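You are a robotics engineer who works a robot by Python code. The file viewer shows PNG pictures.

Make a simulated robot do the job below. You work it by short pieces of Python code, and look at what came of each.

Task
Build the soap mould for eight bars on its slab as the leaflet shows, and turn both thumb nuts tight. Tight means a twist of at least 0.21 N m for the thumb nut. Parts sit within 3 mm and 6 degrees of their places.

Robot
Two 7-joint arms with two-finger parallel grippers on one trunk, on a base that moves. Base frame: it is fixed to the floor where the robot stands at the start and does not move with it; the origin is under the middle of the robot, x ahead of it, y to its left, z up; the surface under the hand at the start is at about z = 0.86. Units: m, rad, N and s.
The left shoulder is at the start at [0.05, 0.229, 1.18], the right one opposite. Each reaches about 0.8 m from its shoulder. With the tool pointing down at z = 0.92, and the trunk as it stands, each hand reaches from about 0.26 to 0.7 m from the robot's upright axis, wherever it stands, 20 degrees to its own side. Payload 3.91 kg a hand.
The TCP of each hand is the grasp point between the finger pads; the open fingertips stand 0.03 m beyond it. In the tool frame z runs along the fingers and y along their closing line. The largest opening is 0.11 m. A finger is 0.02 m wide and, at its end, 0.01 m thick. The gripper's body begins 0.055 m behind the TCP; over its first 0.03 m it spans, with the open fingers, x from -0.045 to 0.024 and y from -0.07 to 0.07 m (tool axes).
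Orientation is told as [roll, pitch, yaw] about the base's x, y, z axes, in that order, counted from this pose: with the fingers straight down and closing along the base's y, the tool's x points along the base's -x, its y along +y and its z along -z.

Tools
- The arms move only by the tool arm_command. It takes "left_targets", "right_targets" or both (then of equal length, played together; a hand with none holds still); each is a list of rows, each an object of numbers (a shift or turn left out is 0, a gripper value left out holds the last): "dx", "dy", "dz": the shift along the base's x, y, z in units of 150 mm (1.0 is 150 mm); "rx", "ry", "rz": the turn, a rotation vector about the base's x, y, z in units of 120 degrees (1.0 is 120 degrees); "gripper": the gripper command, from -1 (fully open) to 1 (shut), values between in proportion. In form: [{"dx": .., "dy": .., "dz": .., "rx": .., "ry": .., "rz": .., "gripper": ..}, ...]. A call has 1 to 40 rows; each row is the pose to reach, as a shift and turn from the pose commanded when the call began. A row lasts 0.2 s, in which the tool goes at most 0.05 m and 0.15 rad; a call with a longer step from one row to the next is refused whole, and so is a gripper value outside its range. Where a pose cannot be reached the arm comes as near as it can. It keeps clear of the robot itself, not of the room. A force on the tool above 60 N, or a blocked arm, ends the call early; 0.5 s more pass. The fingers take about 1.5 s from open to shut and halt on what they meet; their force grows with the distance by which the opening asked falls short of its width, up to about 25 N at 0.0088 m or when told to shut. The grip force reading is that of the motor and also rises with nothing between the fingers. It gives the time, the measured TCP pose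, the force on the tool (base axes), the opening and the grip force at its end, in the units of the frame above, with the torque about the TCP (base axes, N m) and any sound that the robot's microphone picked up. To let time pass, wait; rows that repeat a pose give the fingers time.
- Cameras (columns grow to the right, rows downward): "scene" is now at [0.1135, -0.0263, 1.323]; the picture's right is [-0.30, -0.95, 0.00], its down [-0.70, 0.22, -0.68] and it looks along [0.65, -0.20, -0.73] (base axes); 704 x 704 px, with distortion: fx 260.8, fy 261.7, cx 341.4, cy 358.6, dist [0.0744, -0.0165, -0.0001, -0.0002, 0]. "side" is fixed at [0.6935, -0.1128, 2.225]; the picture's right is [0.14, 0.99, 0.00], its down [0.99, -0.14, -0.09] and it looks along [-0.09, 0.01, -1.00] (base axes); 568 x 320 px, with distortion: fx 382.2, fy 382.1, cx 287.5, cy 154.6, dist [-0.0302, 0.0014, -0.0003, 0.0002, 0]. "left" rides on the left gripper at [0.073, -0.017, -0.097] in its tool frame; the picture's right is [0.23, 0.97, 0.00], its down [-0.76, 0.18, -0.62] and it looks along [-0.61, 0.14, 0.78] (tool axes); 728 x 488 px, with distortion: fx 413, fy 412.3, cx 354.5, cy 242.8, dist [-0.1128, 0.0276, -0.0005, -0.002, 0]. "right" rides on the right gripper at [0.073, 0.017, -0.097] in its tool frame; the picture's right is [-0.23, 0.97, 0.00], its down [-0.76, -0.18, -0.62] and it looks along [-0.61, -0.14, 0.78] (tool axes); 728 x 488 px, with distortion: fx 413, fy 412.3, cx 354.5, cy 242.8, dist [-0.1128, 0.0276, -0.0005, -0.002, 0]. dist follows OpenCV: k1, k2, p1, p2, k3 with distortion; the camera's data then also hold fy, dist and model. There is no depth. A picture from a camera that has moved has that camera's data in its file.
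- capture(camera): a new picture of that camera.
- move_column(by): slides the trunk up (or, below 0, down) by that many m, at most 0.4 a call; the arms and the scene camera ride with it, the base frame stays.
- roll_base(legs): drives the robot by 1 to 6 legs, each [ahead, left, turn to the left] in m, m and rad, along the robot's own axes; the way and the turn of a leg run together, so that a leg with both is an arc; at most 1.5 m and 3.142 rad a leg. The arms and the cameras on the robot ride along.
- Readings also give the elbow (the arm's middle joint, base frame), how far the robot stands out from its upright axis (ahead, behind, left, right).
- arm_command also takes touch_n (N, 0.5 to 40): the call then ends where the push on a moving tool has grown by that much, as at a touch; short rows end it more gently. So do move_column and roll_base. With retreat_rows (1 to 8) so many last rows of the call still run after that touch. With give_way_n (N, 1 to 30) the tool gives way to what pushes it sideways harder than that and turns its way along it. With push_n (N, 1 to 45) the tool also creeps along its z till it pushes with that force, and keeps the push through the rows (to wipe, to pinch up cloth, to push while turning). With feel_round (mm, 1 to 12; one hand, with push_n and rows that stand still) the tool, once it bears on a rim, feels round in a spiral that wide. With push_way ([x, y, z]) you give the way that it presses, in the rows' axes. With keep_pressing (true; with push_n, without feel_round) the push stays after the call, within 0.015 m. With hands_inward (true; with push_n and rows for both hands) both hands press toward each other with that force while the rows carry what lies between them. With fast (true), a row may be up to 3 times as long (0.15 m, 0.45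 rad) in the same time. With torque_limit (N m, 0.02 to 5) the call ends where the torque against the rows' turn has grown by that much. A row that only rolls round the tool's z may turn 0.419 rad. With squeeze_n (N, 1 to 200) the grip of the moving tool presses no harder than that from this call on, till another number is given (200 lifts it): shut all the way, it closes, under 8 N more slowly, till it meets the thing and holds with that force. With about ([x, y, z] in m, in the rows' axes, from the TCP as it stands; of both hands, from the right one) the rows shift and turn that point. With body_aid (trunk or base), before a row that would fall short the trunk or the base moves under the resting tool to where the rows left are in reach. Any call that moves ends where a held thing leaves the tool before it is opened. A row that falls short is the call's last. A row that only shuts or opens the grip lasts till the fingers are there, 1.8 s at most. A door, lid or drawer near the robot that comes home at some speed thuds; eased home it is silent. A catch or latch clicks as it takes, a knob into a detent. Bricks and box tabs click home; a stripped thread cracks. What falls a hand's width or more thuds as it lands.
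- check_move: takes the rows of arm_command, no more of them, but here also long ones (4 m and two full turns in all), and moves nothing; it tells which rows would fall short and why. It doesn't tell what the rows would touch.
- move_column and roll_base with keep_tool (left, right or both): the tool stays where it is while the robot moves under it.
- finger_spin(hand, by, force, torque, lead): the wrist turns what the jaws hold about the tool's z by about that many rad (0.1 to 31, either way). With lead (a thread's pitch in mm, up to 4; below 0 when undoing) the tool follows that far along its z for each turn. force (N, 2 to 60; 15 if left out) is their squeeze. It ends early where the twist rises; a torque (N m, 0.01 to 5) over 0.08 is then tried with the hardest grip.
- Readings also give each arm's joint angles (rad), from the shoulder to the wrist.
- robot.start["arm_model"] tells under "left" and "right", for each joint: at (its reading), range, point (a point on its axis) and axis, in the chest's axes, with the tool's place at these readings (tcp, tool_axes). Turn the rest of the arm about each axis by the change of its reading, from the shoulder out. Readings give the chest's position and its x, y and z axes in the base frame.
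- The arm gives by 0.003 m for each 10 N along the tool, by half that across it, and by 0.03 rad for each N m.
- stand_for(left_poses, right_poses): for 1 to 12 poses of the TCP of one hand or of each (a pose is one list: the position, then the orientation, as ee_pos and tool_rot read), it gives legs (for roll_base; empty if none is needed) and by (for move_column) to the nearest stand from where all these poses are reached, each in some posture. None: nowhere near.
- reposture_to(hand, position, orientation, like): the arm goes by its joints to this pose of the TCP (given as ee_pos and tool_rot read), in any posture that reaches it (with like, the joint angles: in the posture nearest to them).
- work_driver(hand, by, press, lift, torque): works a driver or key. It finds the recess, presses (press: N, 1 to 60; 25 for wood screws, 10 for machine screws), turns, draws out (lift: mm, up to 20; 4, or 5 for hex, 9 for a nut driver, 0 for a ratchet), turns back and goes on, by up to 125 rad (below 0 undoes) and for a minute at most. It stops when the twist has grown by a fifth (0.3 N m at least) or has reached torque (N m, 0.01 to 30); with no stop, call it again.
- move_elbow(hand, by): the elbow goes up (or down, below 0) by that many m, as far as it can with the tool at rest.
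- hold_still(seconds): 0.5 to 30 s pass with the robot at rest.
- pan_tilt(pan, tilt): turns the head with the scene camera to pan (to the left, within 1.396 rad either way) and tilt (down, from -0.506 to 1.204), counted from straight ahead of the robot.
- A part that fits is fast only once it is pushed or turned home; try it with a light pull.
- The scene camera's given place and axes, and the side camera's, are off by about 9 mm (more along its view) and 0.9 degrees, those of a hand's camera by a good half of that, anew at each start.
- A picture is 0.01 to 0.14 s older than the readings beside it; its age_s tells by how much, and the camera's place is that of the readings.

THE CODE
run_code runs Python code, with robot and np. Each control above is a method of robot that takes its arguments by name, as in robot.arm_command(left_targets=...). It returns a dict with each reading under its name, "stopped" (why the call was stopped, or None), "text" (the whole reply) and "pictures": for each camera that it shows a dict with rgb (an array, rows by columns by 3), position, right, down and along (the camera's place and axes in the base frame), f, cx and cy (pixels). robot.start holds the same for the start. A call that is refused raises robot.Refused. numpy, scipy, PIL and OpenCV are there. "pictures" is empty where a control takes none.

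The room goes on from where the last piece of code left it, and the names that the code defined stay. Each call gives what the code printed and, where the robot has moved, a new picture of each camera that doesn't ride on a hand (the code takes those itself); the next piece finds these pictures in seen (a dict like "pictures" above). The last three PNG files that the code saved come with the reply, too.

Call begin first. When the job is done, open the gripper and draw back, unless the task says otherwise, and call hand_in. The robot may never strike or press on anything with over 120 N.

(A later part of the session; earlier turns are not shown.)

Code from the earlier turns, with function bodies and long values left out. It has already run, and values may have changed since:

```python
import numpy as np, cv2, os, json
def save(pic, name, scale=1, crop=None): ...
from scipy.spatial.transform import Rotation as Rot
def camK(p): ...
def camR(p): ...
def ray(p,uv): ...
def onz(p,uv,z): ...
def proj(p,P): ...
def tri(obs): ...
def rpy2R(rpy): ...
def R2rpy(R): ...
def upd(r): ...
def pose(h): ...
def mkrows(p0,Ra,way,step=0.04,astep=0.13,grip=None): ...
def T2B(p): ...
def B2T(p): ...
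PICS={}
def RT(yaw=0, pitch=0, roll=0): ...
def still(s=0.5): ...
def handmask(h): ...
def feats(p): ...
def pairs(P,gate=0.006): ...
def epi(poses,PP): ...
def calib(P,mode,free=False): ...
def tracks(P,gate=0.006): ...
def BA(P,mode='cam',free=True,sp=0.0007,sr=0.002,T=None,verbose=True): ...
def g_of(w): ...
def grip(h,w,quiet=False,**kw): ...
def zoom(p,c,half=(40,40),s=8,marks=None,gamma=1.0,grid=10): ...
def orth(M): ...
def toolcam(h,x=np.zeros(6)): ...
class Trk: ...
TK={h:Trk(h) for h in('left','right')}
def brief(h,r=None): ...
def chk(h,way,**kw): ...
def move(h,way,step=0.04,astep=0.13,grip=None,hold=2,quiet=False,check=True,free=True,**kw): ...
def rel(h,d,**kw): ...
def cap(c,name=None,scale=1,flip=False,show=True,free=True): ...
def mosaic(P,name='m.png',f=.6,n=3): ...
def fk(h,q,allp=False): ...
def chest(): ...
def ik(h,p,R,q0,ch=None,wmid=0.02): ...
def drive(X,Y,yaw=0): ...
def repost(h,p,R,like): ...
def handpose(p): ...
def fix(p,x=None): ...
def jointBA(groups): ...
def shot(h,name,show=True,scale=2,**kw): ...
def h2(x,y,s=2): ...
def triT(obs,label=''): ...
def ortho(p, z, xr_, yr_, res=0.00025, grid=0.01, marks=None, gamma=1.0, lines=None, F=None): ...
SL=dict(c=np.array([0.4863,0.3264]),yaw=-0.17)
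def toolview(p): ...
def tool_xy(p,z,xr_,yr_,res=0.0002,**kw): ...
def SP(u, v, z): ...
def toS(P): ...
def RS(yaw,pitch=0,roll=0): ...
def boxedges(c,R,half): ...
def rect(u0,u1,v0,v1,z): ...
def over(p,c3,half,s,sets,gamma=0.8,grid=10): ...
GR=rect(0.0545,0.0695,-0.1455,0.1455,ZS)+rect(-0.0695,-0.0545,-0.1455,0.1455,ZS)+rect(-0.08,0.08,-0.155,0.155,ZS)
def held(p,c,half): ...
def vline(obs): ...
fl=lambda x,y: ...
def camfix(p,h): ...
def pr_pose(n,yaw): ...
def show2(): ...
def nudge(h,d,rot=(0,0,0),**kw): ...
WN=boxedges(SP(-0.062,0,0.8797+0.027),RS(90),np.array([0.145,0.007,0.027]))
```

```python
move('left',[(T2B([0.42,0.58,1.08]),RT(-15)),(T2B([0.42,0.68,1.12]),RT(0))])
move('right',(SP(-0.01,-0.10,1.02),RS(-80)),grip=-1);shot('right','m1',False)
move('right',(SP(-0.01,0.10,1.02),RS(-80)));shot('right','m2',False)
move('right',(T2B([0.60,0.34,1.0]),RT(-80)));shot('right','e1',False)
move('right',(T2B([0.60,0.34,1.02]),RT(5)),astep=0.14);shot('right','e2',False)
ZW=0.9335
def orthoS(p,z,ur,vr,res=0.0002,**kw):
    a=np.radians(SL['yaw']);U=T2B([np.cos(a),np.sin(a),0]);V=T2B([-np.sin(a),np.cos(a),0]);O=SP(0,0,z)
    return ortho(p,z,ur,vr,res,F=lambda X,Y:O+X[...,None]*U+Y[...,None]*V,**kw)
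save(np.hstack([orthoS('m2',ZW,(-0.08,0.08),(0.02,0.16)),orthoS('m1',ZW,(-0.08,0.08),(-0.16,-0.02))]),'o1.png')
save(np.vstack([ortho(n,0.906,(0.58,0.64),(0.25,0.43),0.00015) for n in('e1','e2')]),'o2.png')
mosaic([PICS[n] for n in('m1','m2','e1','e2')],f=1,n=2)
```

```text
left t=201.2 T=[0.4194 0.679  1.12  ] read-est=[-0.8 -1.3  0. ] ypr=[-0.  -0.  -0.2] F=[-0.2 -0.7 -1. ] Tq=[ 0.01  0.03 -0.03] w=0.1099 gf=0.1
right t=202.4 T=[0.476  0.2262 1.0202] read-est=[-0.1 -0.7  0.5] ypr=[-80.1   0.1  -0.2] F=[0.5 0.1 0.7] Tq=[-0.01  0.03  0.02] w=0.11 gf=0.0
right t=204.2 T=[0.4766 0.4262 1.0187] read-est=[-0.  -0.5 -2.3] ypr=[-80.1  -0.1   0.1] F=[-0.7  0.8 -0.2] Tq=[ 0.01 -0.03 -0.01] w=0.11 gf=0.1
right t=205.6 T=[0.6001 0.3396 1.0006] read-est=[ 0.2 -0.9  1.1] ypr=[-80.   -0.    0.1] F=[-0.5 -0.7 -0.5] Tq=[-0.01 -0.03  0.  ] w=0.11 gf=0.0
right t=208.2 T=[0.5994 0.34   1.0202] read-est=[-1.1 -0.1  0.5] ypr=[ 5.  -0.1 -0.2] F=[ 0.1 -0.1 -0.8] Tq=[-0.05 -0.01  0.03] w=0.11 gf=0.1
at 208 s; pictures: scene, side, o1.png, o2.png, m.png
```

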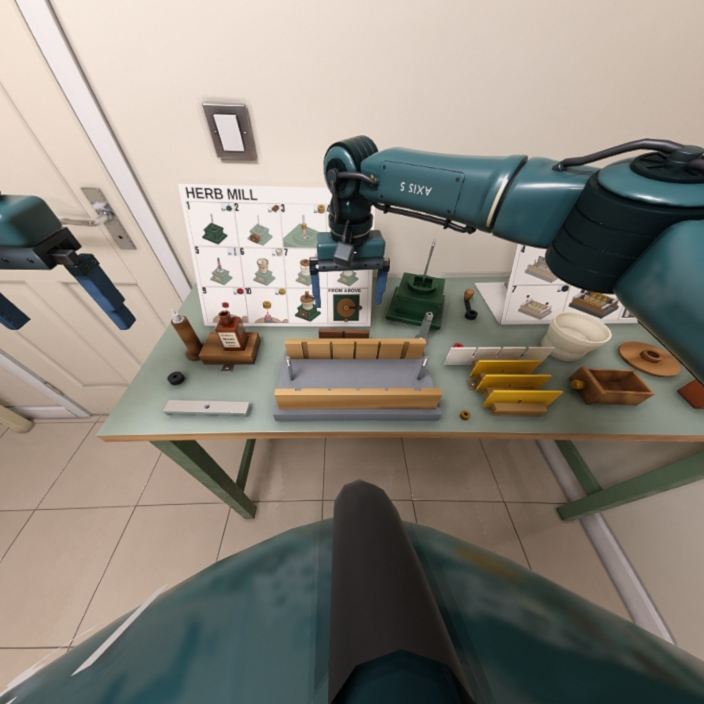

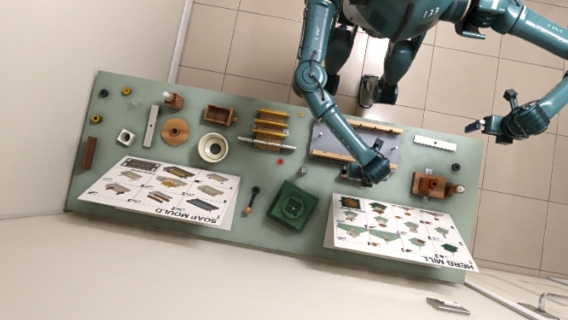

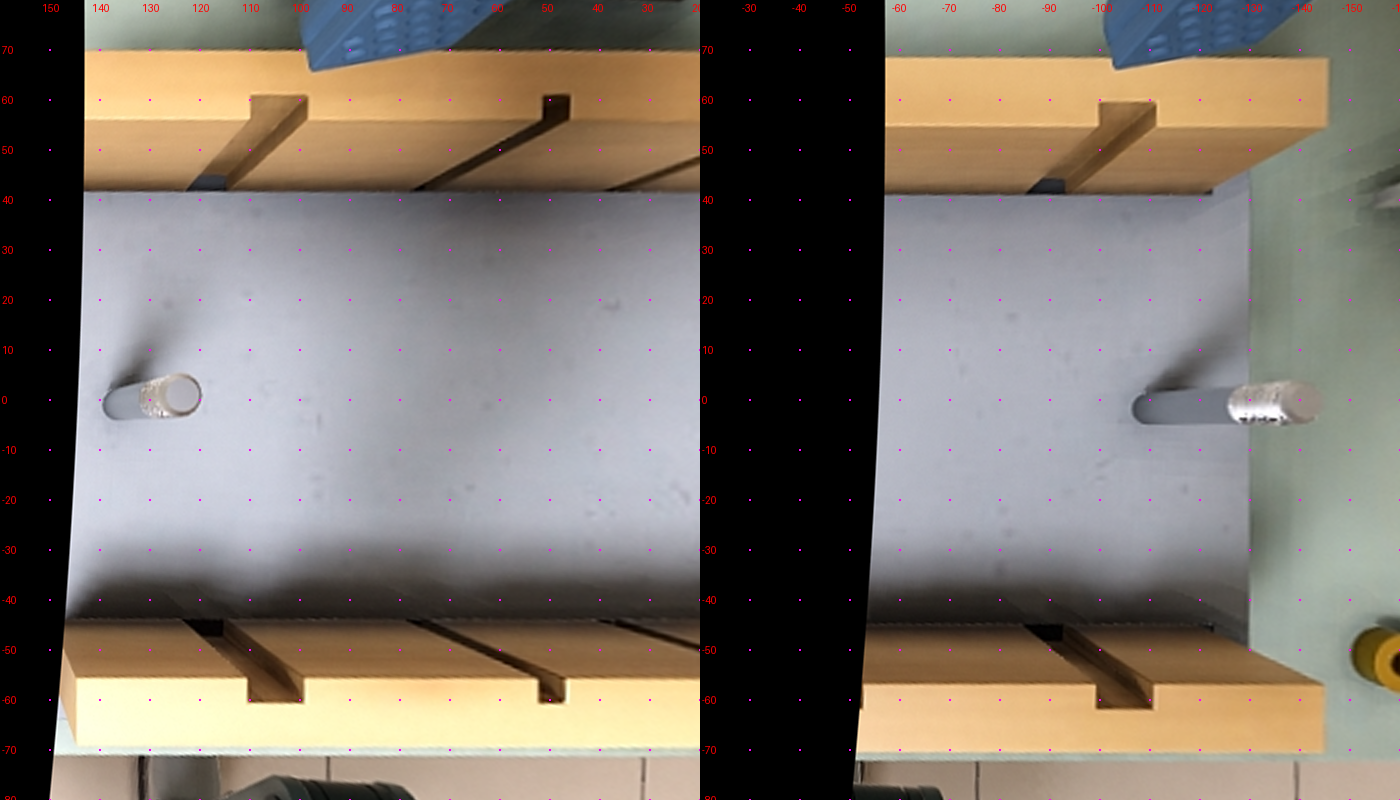

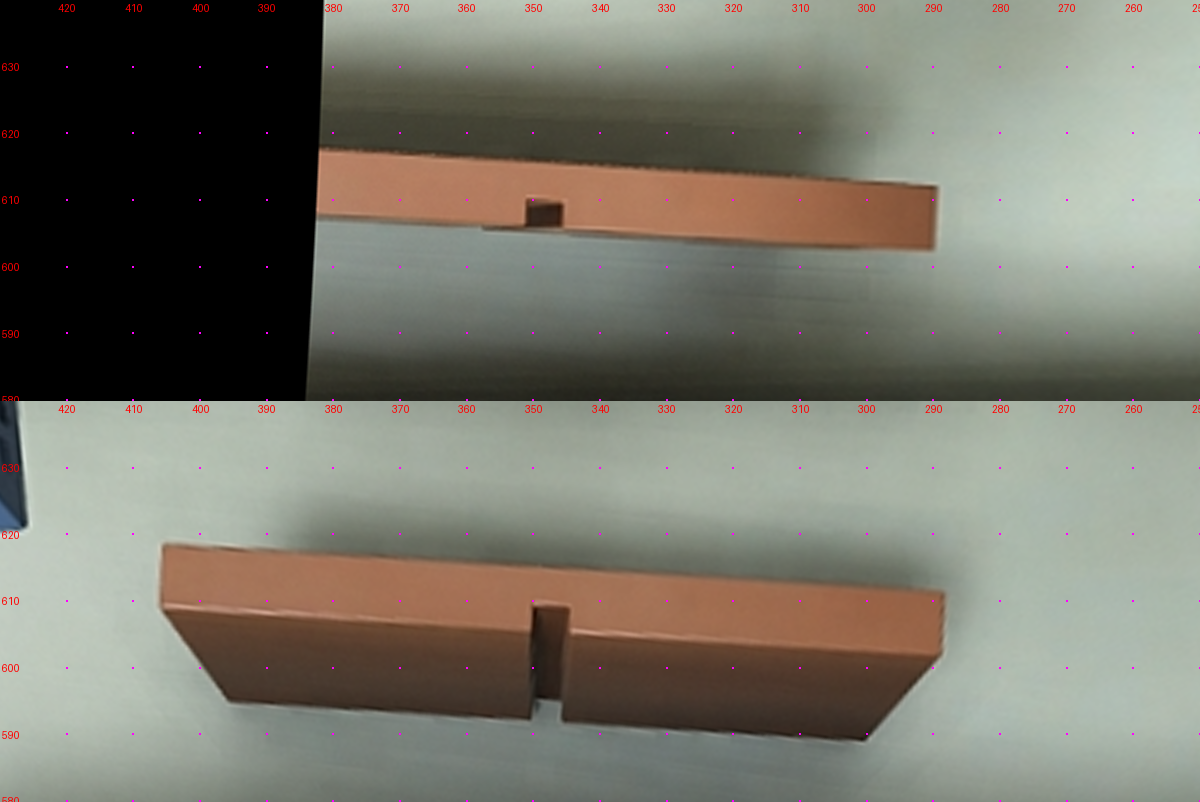

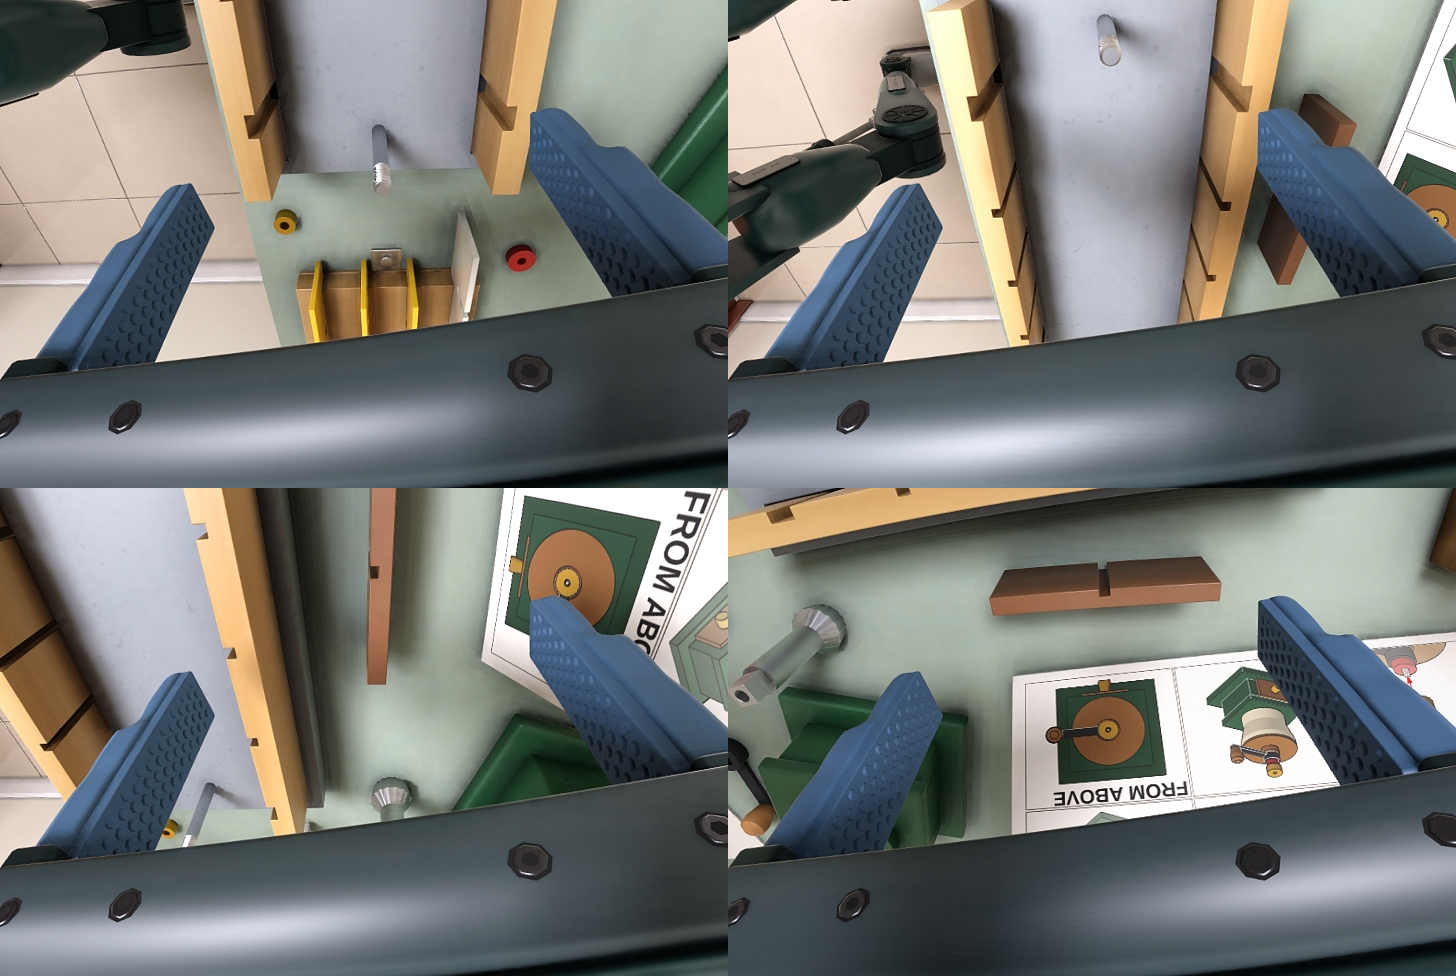

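```python
triT([('e1',(368,684-488)),('e2',(990.5-728,598.5-488))],'board corner')
triT([('e1',(386,684-488)),('e2',(993.5-728,614-488))],'board corner')
Rg=RT(-93.3);c=T2B([0.6106,0.3478,0.909]);P=c+Rg[:,0]*0.025
move('right',(P+[0,0,0.09],Rg),astep=0.14,grip=g_of(0.028))
move('right',(P+[0,0,0.045],Rg),step=0.02);shot('right','e3',False)
r=move('right',(P,Rg),step=0.02,touch_n=4);assert not r['stopped']
shot('right','e4',False)
save(np.hstack([tool_xy('e3',0.048,(-0.09,0.06),(-0.03,0.03),0.00015,gamma=.7),tool_xy('e4',0.003,(-0.09,0.06),(-0.03,0.03),0.00015,gamma=.7)]),'o.png')
```

```text
board corner [0.6029 0.289  0.9045] [0.0001, 0.0001]
board corner [0.6124 0.2876 0.9025] [0.0003, 0.0003]
right t=211.4 T=[0.6125 0.3724 0.999 ] read-est=[ 0.6 -0.5  0.1] ypr=[-93.2   0.   -0. ] F=[0.1 0.1 0.6] Tq=[0.   0.02 0.  ] w=0.0277 gf=0.0
right t=212.4 T=[0.6121 0.3732 0.9539] read-est=[ 0.   1.  -0.2] ypr=[-93.1   0.1  -0.1] F=[-0.6 -0.1 -0.8] Tq=[-0.01  0.02  0.03] w=0.0277 gf=0.1
right t=214.8 T=[0.6121 0.3729 0.9089] read-est=[ 0.2  0.5 -0.6] ypr=[-93.4   0.   -0. ] F=[-0.2  0.2  0.1] Tq=[-0.03  0.04  0.01] w=0.0277 gf=0.1
at 215 s; pictures: scene, side, o.png
```

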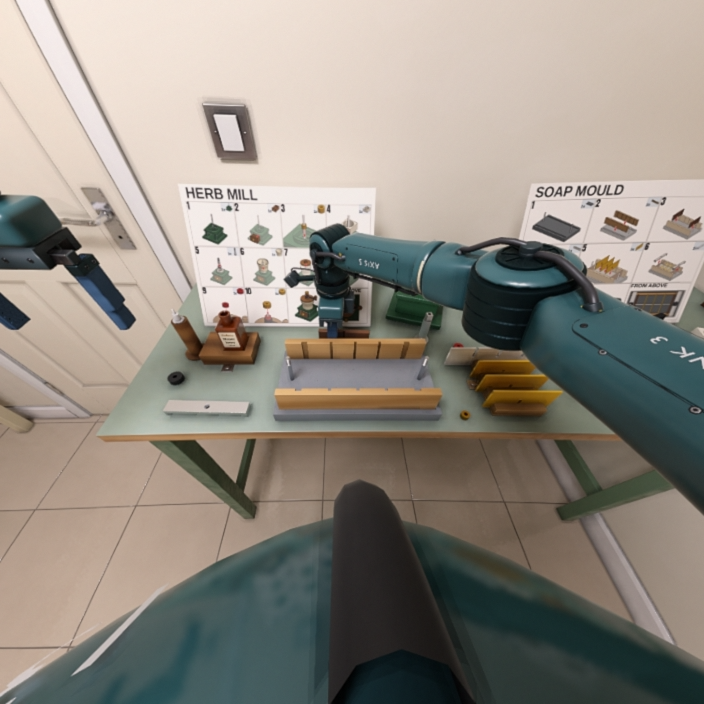

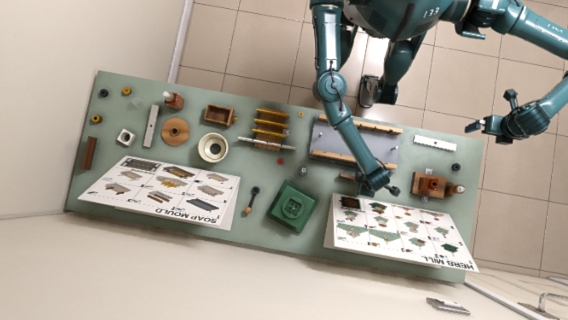

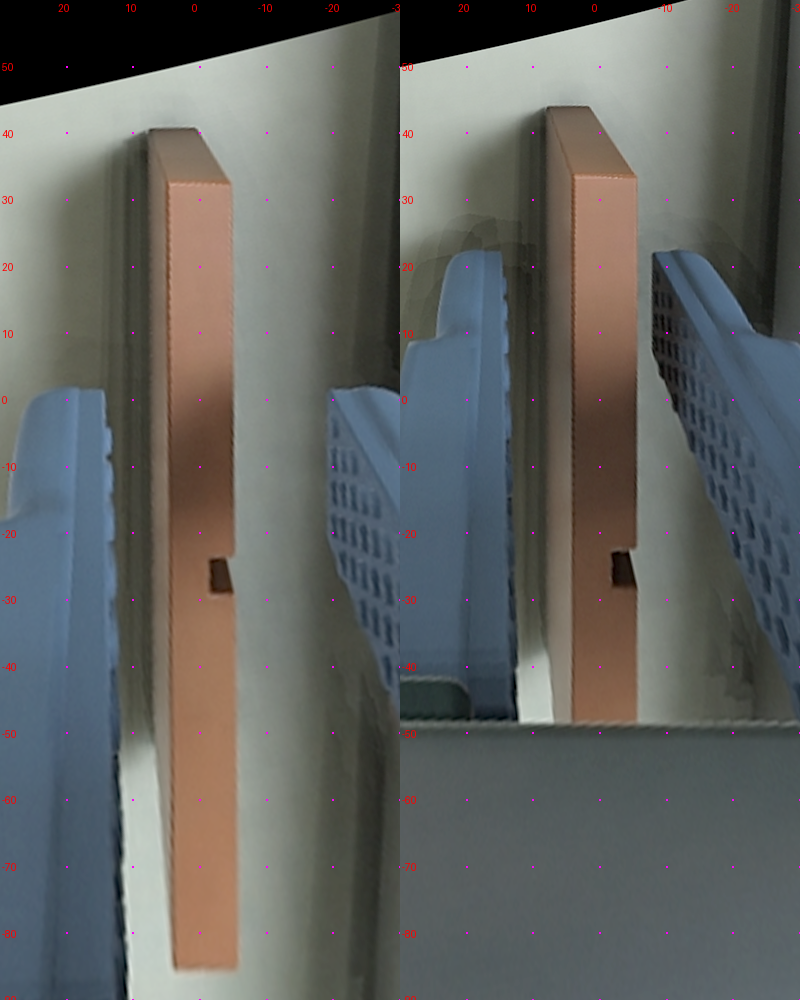

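```python
grip('right',0.0);still(0.5);shot('right','e5',False)
rel('right',[0,0,0.03],step=0.01)
rel('right',[-0.01,0,0.09],step=0.03);shot('right','e6',False)
print(B2T(PICS['e5']['P']))
def heldshow(n,c,half,uv,hw=(70,110),s=5,gamma=.7,extra=[]):
    p=PICS[n];return over(p,uv,hw,s,[(held(p,c,half),(255,0,0))]+extra,gamma=gamma)
HB=np.array([0.0592,0.0048,0.023])
save(np.hstack([heldshow(n,[-0.0253,-0.0001,0.026],HB,(345,140),(50,85),6) for n in('e5','e6')]),'o.png')
```

```text
right t=215.6 T=[0.6122 0.3728 0.909 ] read-est=[-0.2  0.7 -0.7] ypr=[-93.4   0.   -0. ] F=[ 0.2  0.5 -0.2] Tq=[ 0.04 -0.02 -0.05] w=0.0091 gf=25.2
right t=217.4 T=[0.6124 0.3727 0.9391] read-est=[ 0.9 -0.9  1. ] ypr=[-93.5   0.1   0.1] F=[ 0.8 -0.2  0. ] Tq=[ 0.03  0.02 -0.04] w=0.0091 gf=25.1
right t=218.9 T=[0.6022 0.3728 1.0289] read-est=[-1.   0.6 -0.8] ypr=[-93.4   0.1   0.1] F=[-0.1 -0.4  0. ] Tq=[ 0.01  0.03 -0.01] w=0.0091 gf=24.9
[0.6124 0.373  0.9088]
at 219 s; pictures: scene, side, o.png
```

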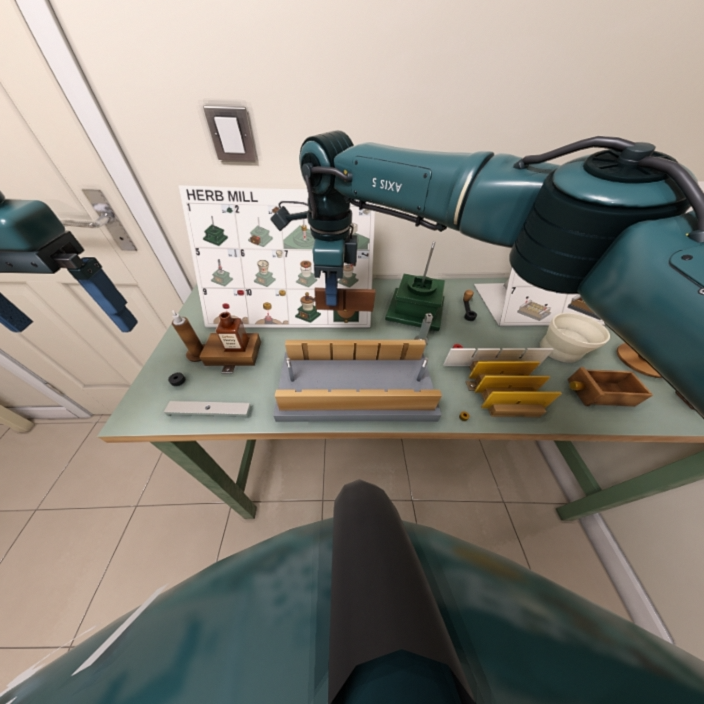

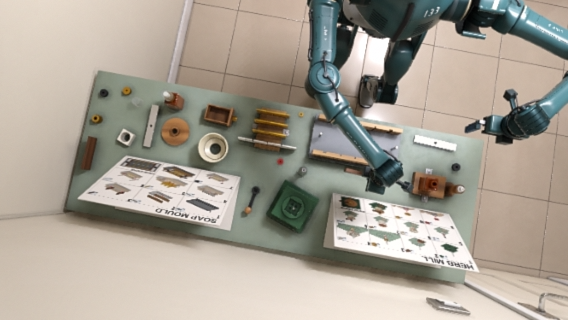

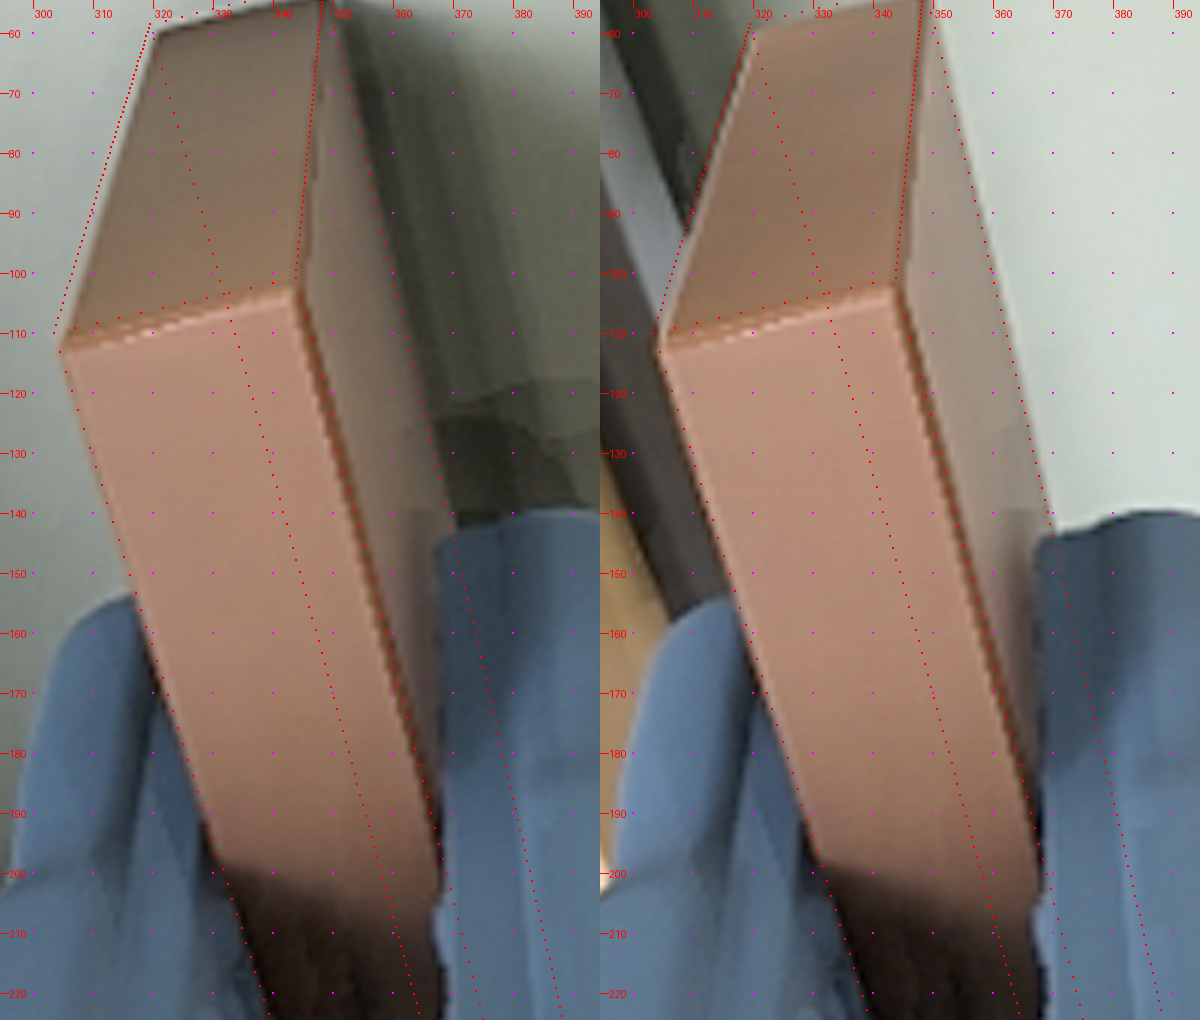

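```python
HC=np.array([-0.0257,0,0.026])
move('right',(SP(-0.026,0.1047,1.03),RS(0)),astep=0.12)
move('right',(SP(-0.026,0.1047,0.985),RS(0)),step=0.01,touch_n=4);shot('right','p2')
move('left',[(T2B([0.45,0.64,1.08]),RT(-30)),(T2B([0.47,0.61,1.02]),RT(-35))],step=0.03);shot('left','p3')
def notch(v,w,z=ZW): return rect(0.0555,0.0605,v-w/2,v+w/2,z)+rect(-0.0605,-0.0555,v-w/2,v+w/2,z)
NW=notch(0.105,0.0112)+notch(-0.105,0.0112)+notch(0.05,0.0054)+notch(0,0.0054)+notch(-0.05,0.0054)
def show3(yaw,c1,c2,hw=(45,45),own='p2',obs='p3',s=8):
    W=held(PICS[own],HC,HB);pr_pose(own,yaw)
    return np.hstack([over(own,c1,hw,s,[(NW,(0,255,0)),(W,(255,0,0))],gamma=.7),over(obs,c2,hw,s,[(NW,(0,255,0)),(W,(255,0,0))],gamma=.7)])
save(show3(0,SP(-0.056,0.105,ZW),SP(0.056,0.105,ZW)),'o.png')
```

```text
right t=222.2 T=[0.4612 0.4309 1.0297] read-est=[ 0.6 -0.2 -0.3] ypr=[-0.1 -0.2  0.2] F=[0.9 0.2 0.8] Tq=[0. 0. 0.] w=0.0091 gf=25.2
right t=224.6 T=[0.4604 0.4314 0.9853] read-est=[-0.4  0.4  0.6] ypr=[-0.2 -0.2 -0.1] F=[ 0.  -0.1  0.1] Tq=[-0.01  0.01 -0.03] w=0.0091 gf=25.2
left t=226.7 T=[0.4697 0.6105 1.0192] read-est=[-0.4  0.6 -1.1] ypr=[-35.   0.   0.] F=[ 0.3  0.7 -0.4] Tq=[ 0.01 -0.02 -0.01] w=0.1099 gf=0.0
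p2 slab mm [-26.78 105.32 985.21] rot err deg [-0.27 -0.27 -0.13]
at 227 s; pictures: scene, side, p2.png, p3.png, o.png
```

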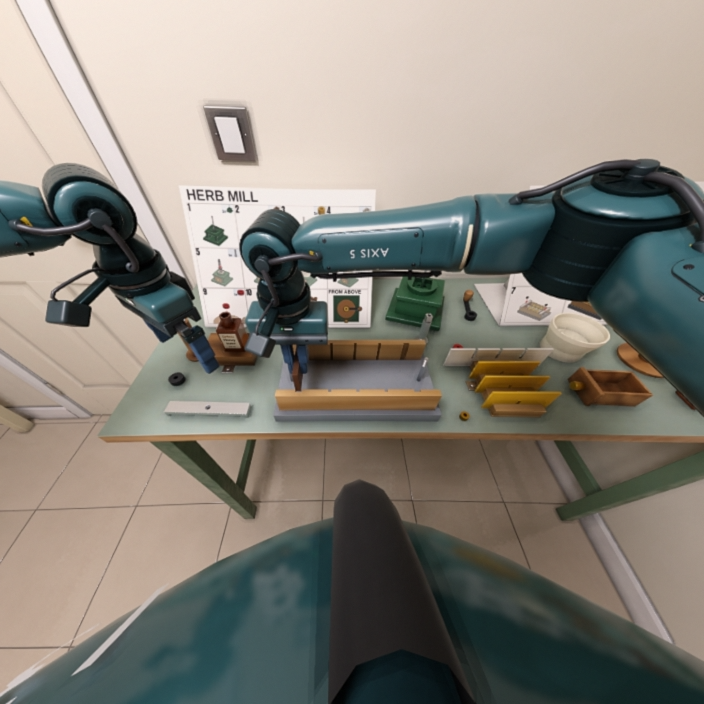

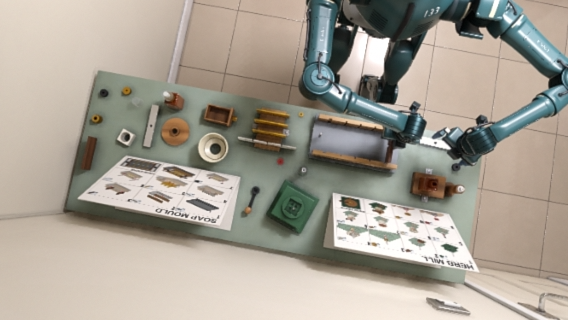

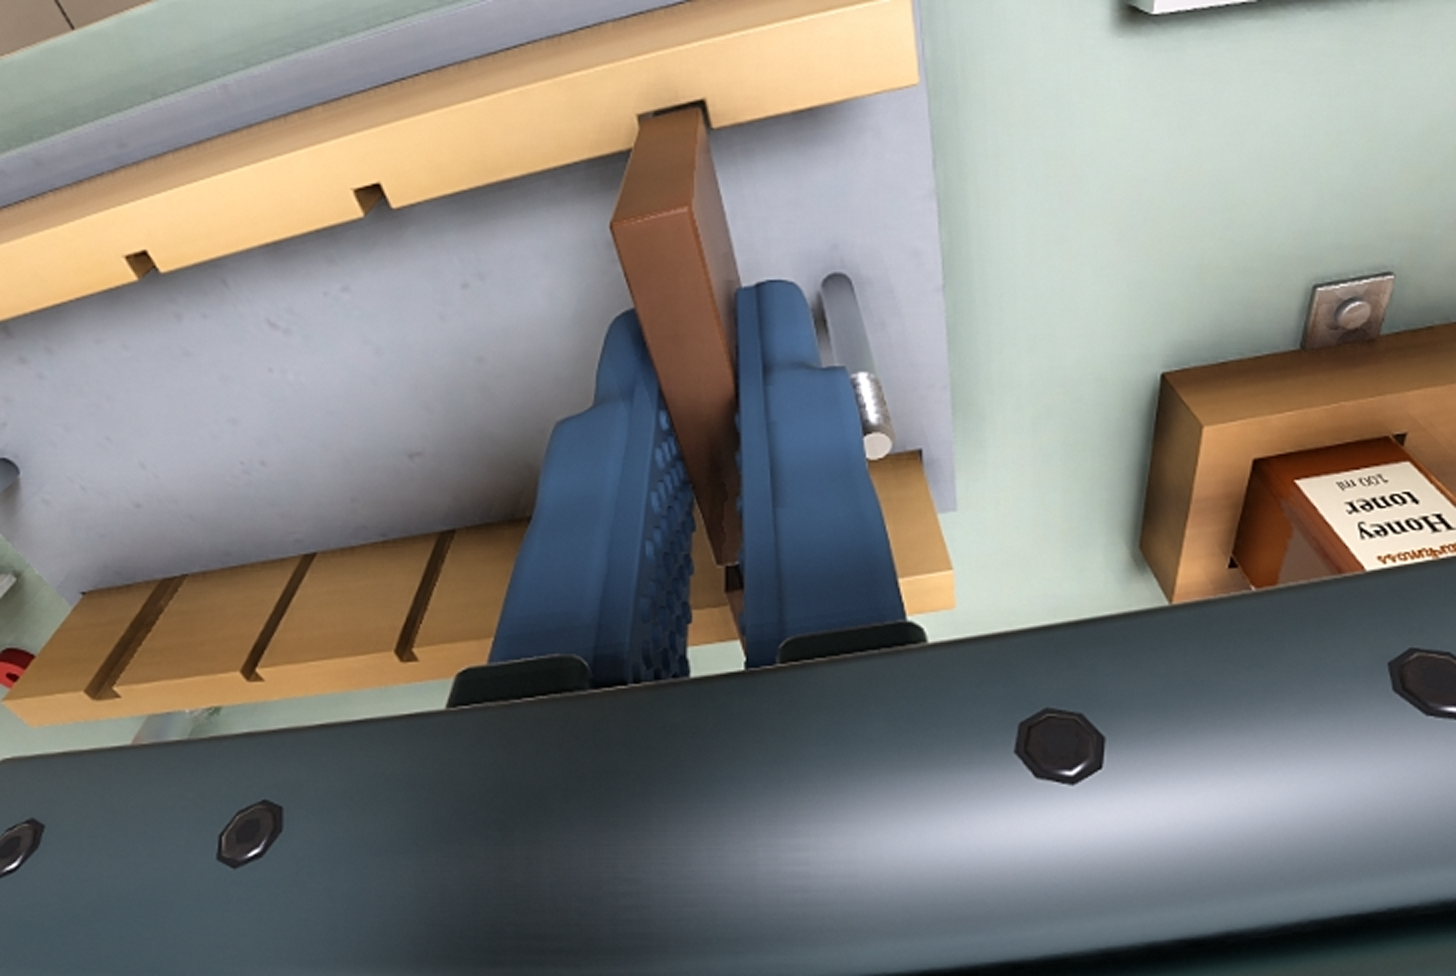

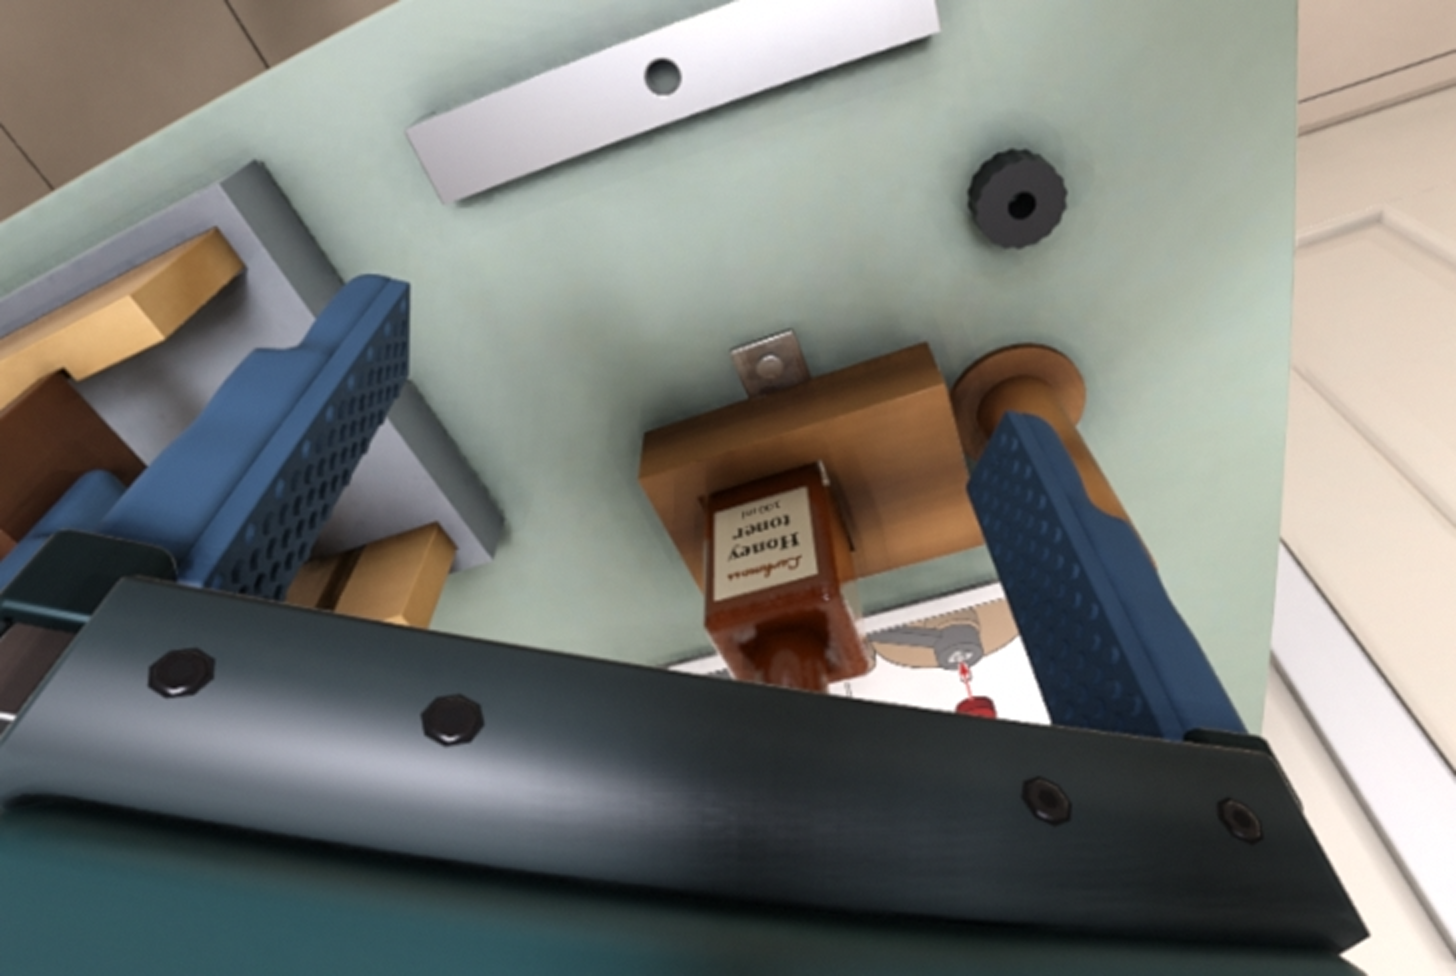

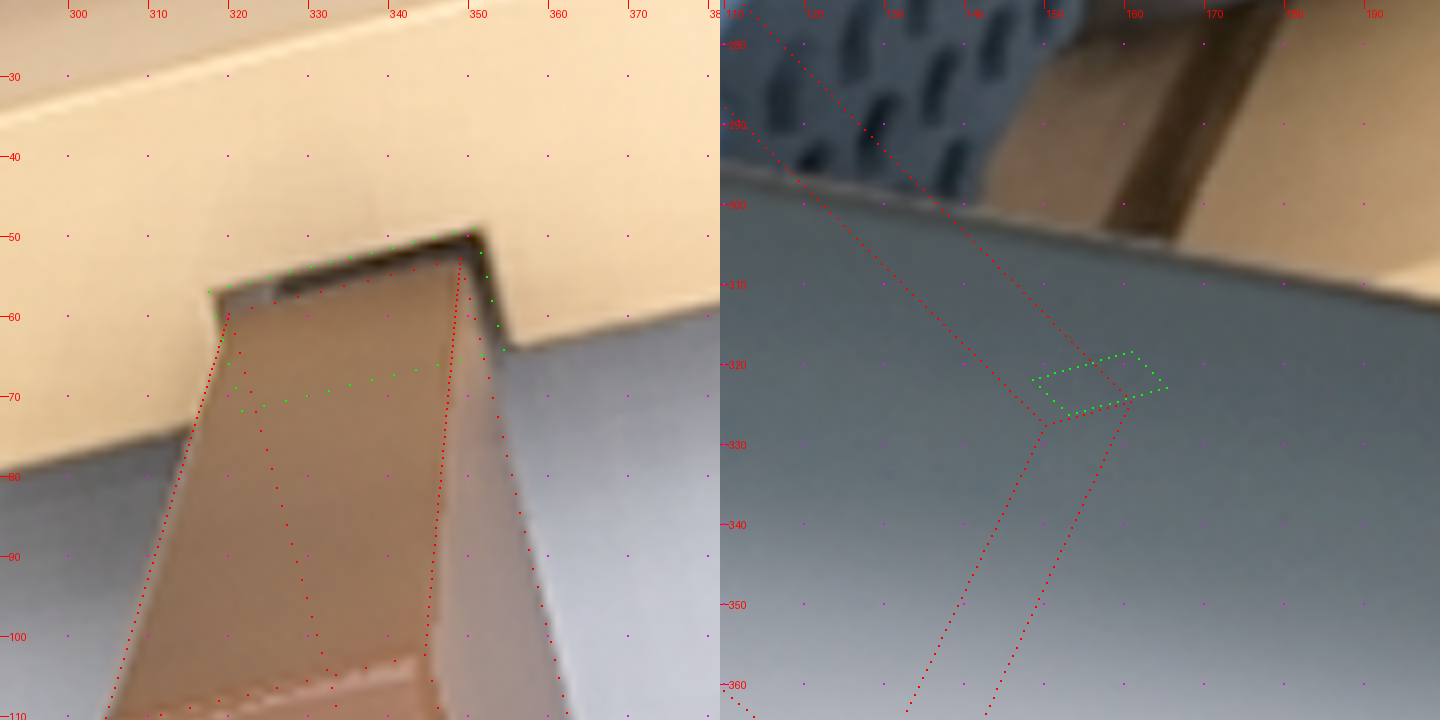

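```python
r=nudge('right',[0.6,-0.1,-12],step=0.001,touch_n=3)
shot('right','p2',False);pr_pose('p2',0)
if not r['stopped']:
    r=nudge('right',[0,0,-40],step=0.002,touch_n=4)
    shot('right','p2',False,free=False);pr_pose('p2',0)
save(PICS['p2']['rgb'],'p2.png',2)
```

```text
right t=229.9 T=[0.4605 0.4314 0.9731] read-est=[-0.8 -0.4 -0.2] ypr=[-0.3 -0.1 -0.2] F=[-0.4 -0.1 -0.6] Tq=[ 0.04  0.03 -0.02] w=0.0091 gf=24.7
p2 slab mm [-26.16 104.76 973.47] rot err deg [-0.23  0.24 -0.12]
right t=234.8 T=[0.462  0.4311 0.938 ] read-est=[0. 0. 0.] ypr=[-0.1  0.  -0.3] F=[-0.8  0.7  1. ] Tq=[ 0.   -0.04 -0.01] w=0.0091 gf=24.6 STOPPED: stopped in row 22 (right hand): the force on the tool changed by as much as was asked; the commanded pose now lies on the row's line, as far along as the tool got
p2 slab mm [-24.86 104.78 937.99] rot err deg [-0.35  0.06 -0.06]
at 235 s; pictures: scene, side, p2.png
```

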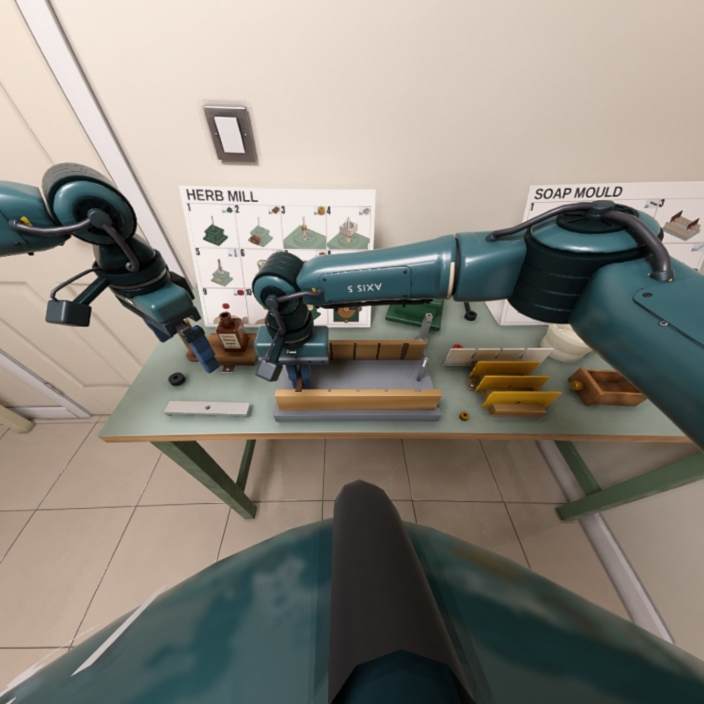

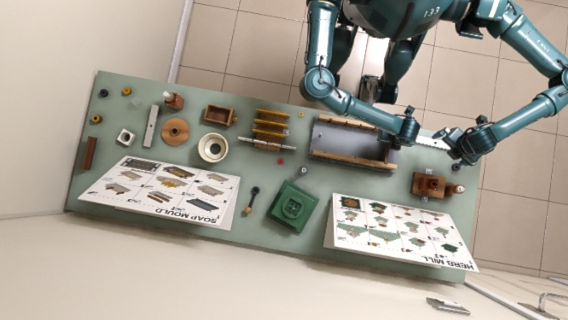

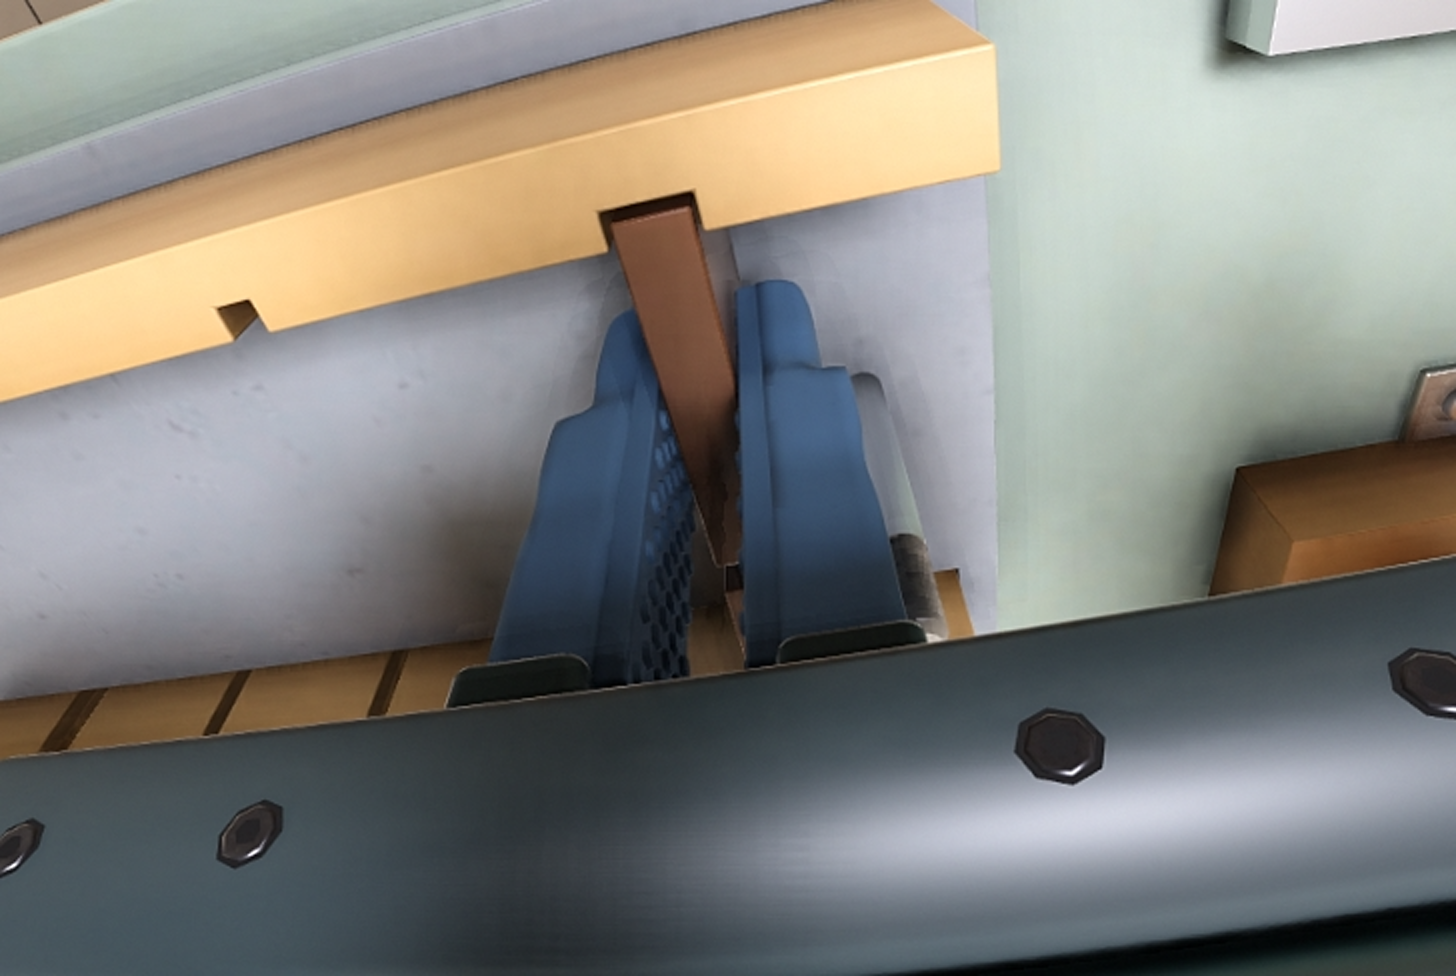

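```python
grip('right',0.02);still(0.5)
r=rel('right',[0,0,0.06],step=0.015,touch_n=4)
move('right',(SP(0.01,0.09,1.03),RS(5)));shot('right','p4')
move('left',[(T2B([0.45,0.63,1.09]),RT(-20)),(T2B([0.44,0.62,1.13]),RT(0))])
```

```text
right t=235.3 T=[0.462  0.4311 0.938 ] read-est=[-0.1 -0.   0. ] ypr=[-0.1  0.  -0.3] F=[-0.7 -0.2  0.1] Tq=[ 0.    0.02 -0.01] w=0.0201 gf=0.1
right t=238.8 T=[0.4621 0.4315 0.9981] read-est=[0.1 0.4 0. ] ypr=[-0.2  0.1 -0.3] F=[-0.5  0.   0.1] Tq=[ 0.02 -0.03 -0.01] w=0.0201 gf=0.1
right t=239.7 T=[0.4962 0.4167 1.0302] read-est=[-0.6  0.7  0.5] ypr=[4.7 0.1 0.1] F=[ 0.3 -0.1 -0.8] Tq=[ 0.   -0.01  0.  ] w=0.0201 gf=0.0
left t=241.4 T=[0.4406 0.6198 1.1302] read-est=[ 1.  -0.3  0.2] ypr=[-0.  -0.  -0.1] F=[0.5 0.4 0.2] Tq=[ 0.02  0.01 -0.02] w=0.1099 gf=0.1
at 241 s; pictures: scene, side, p4.png
```

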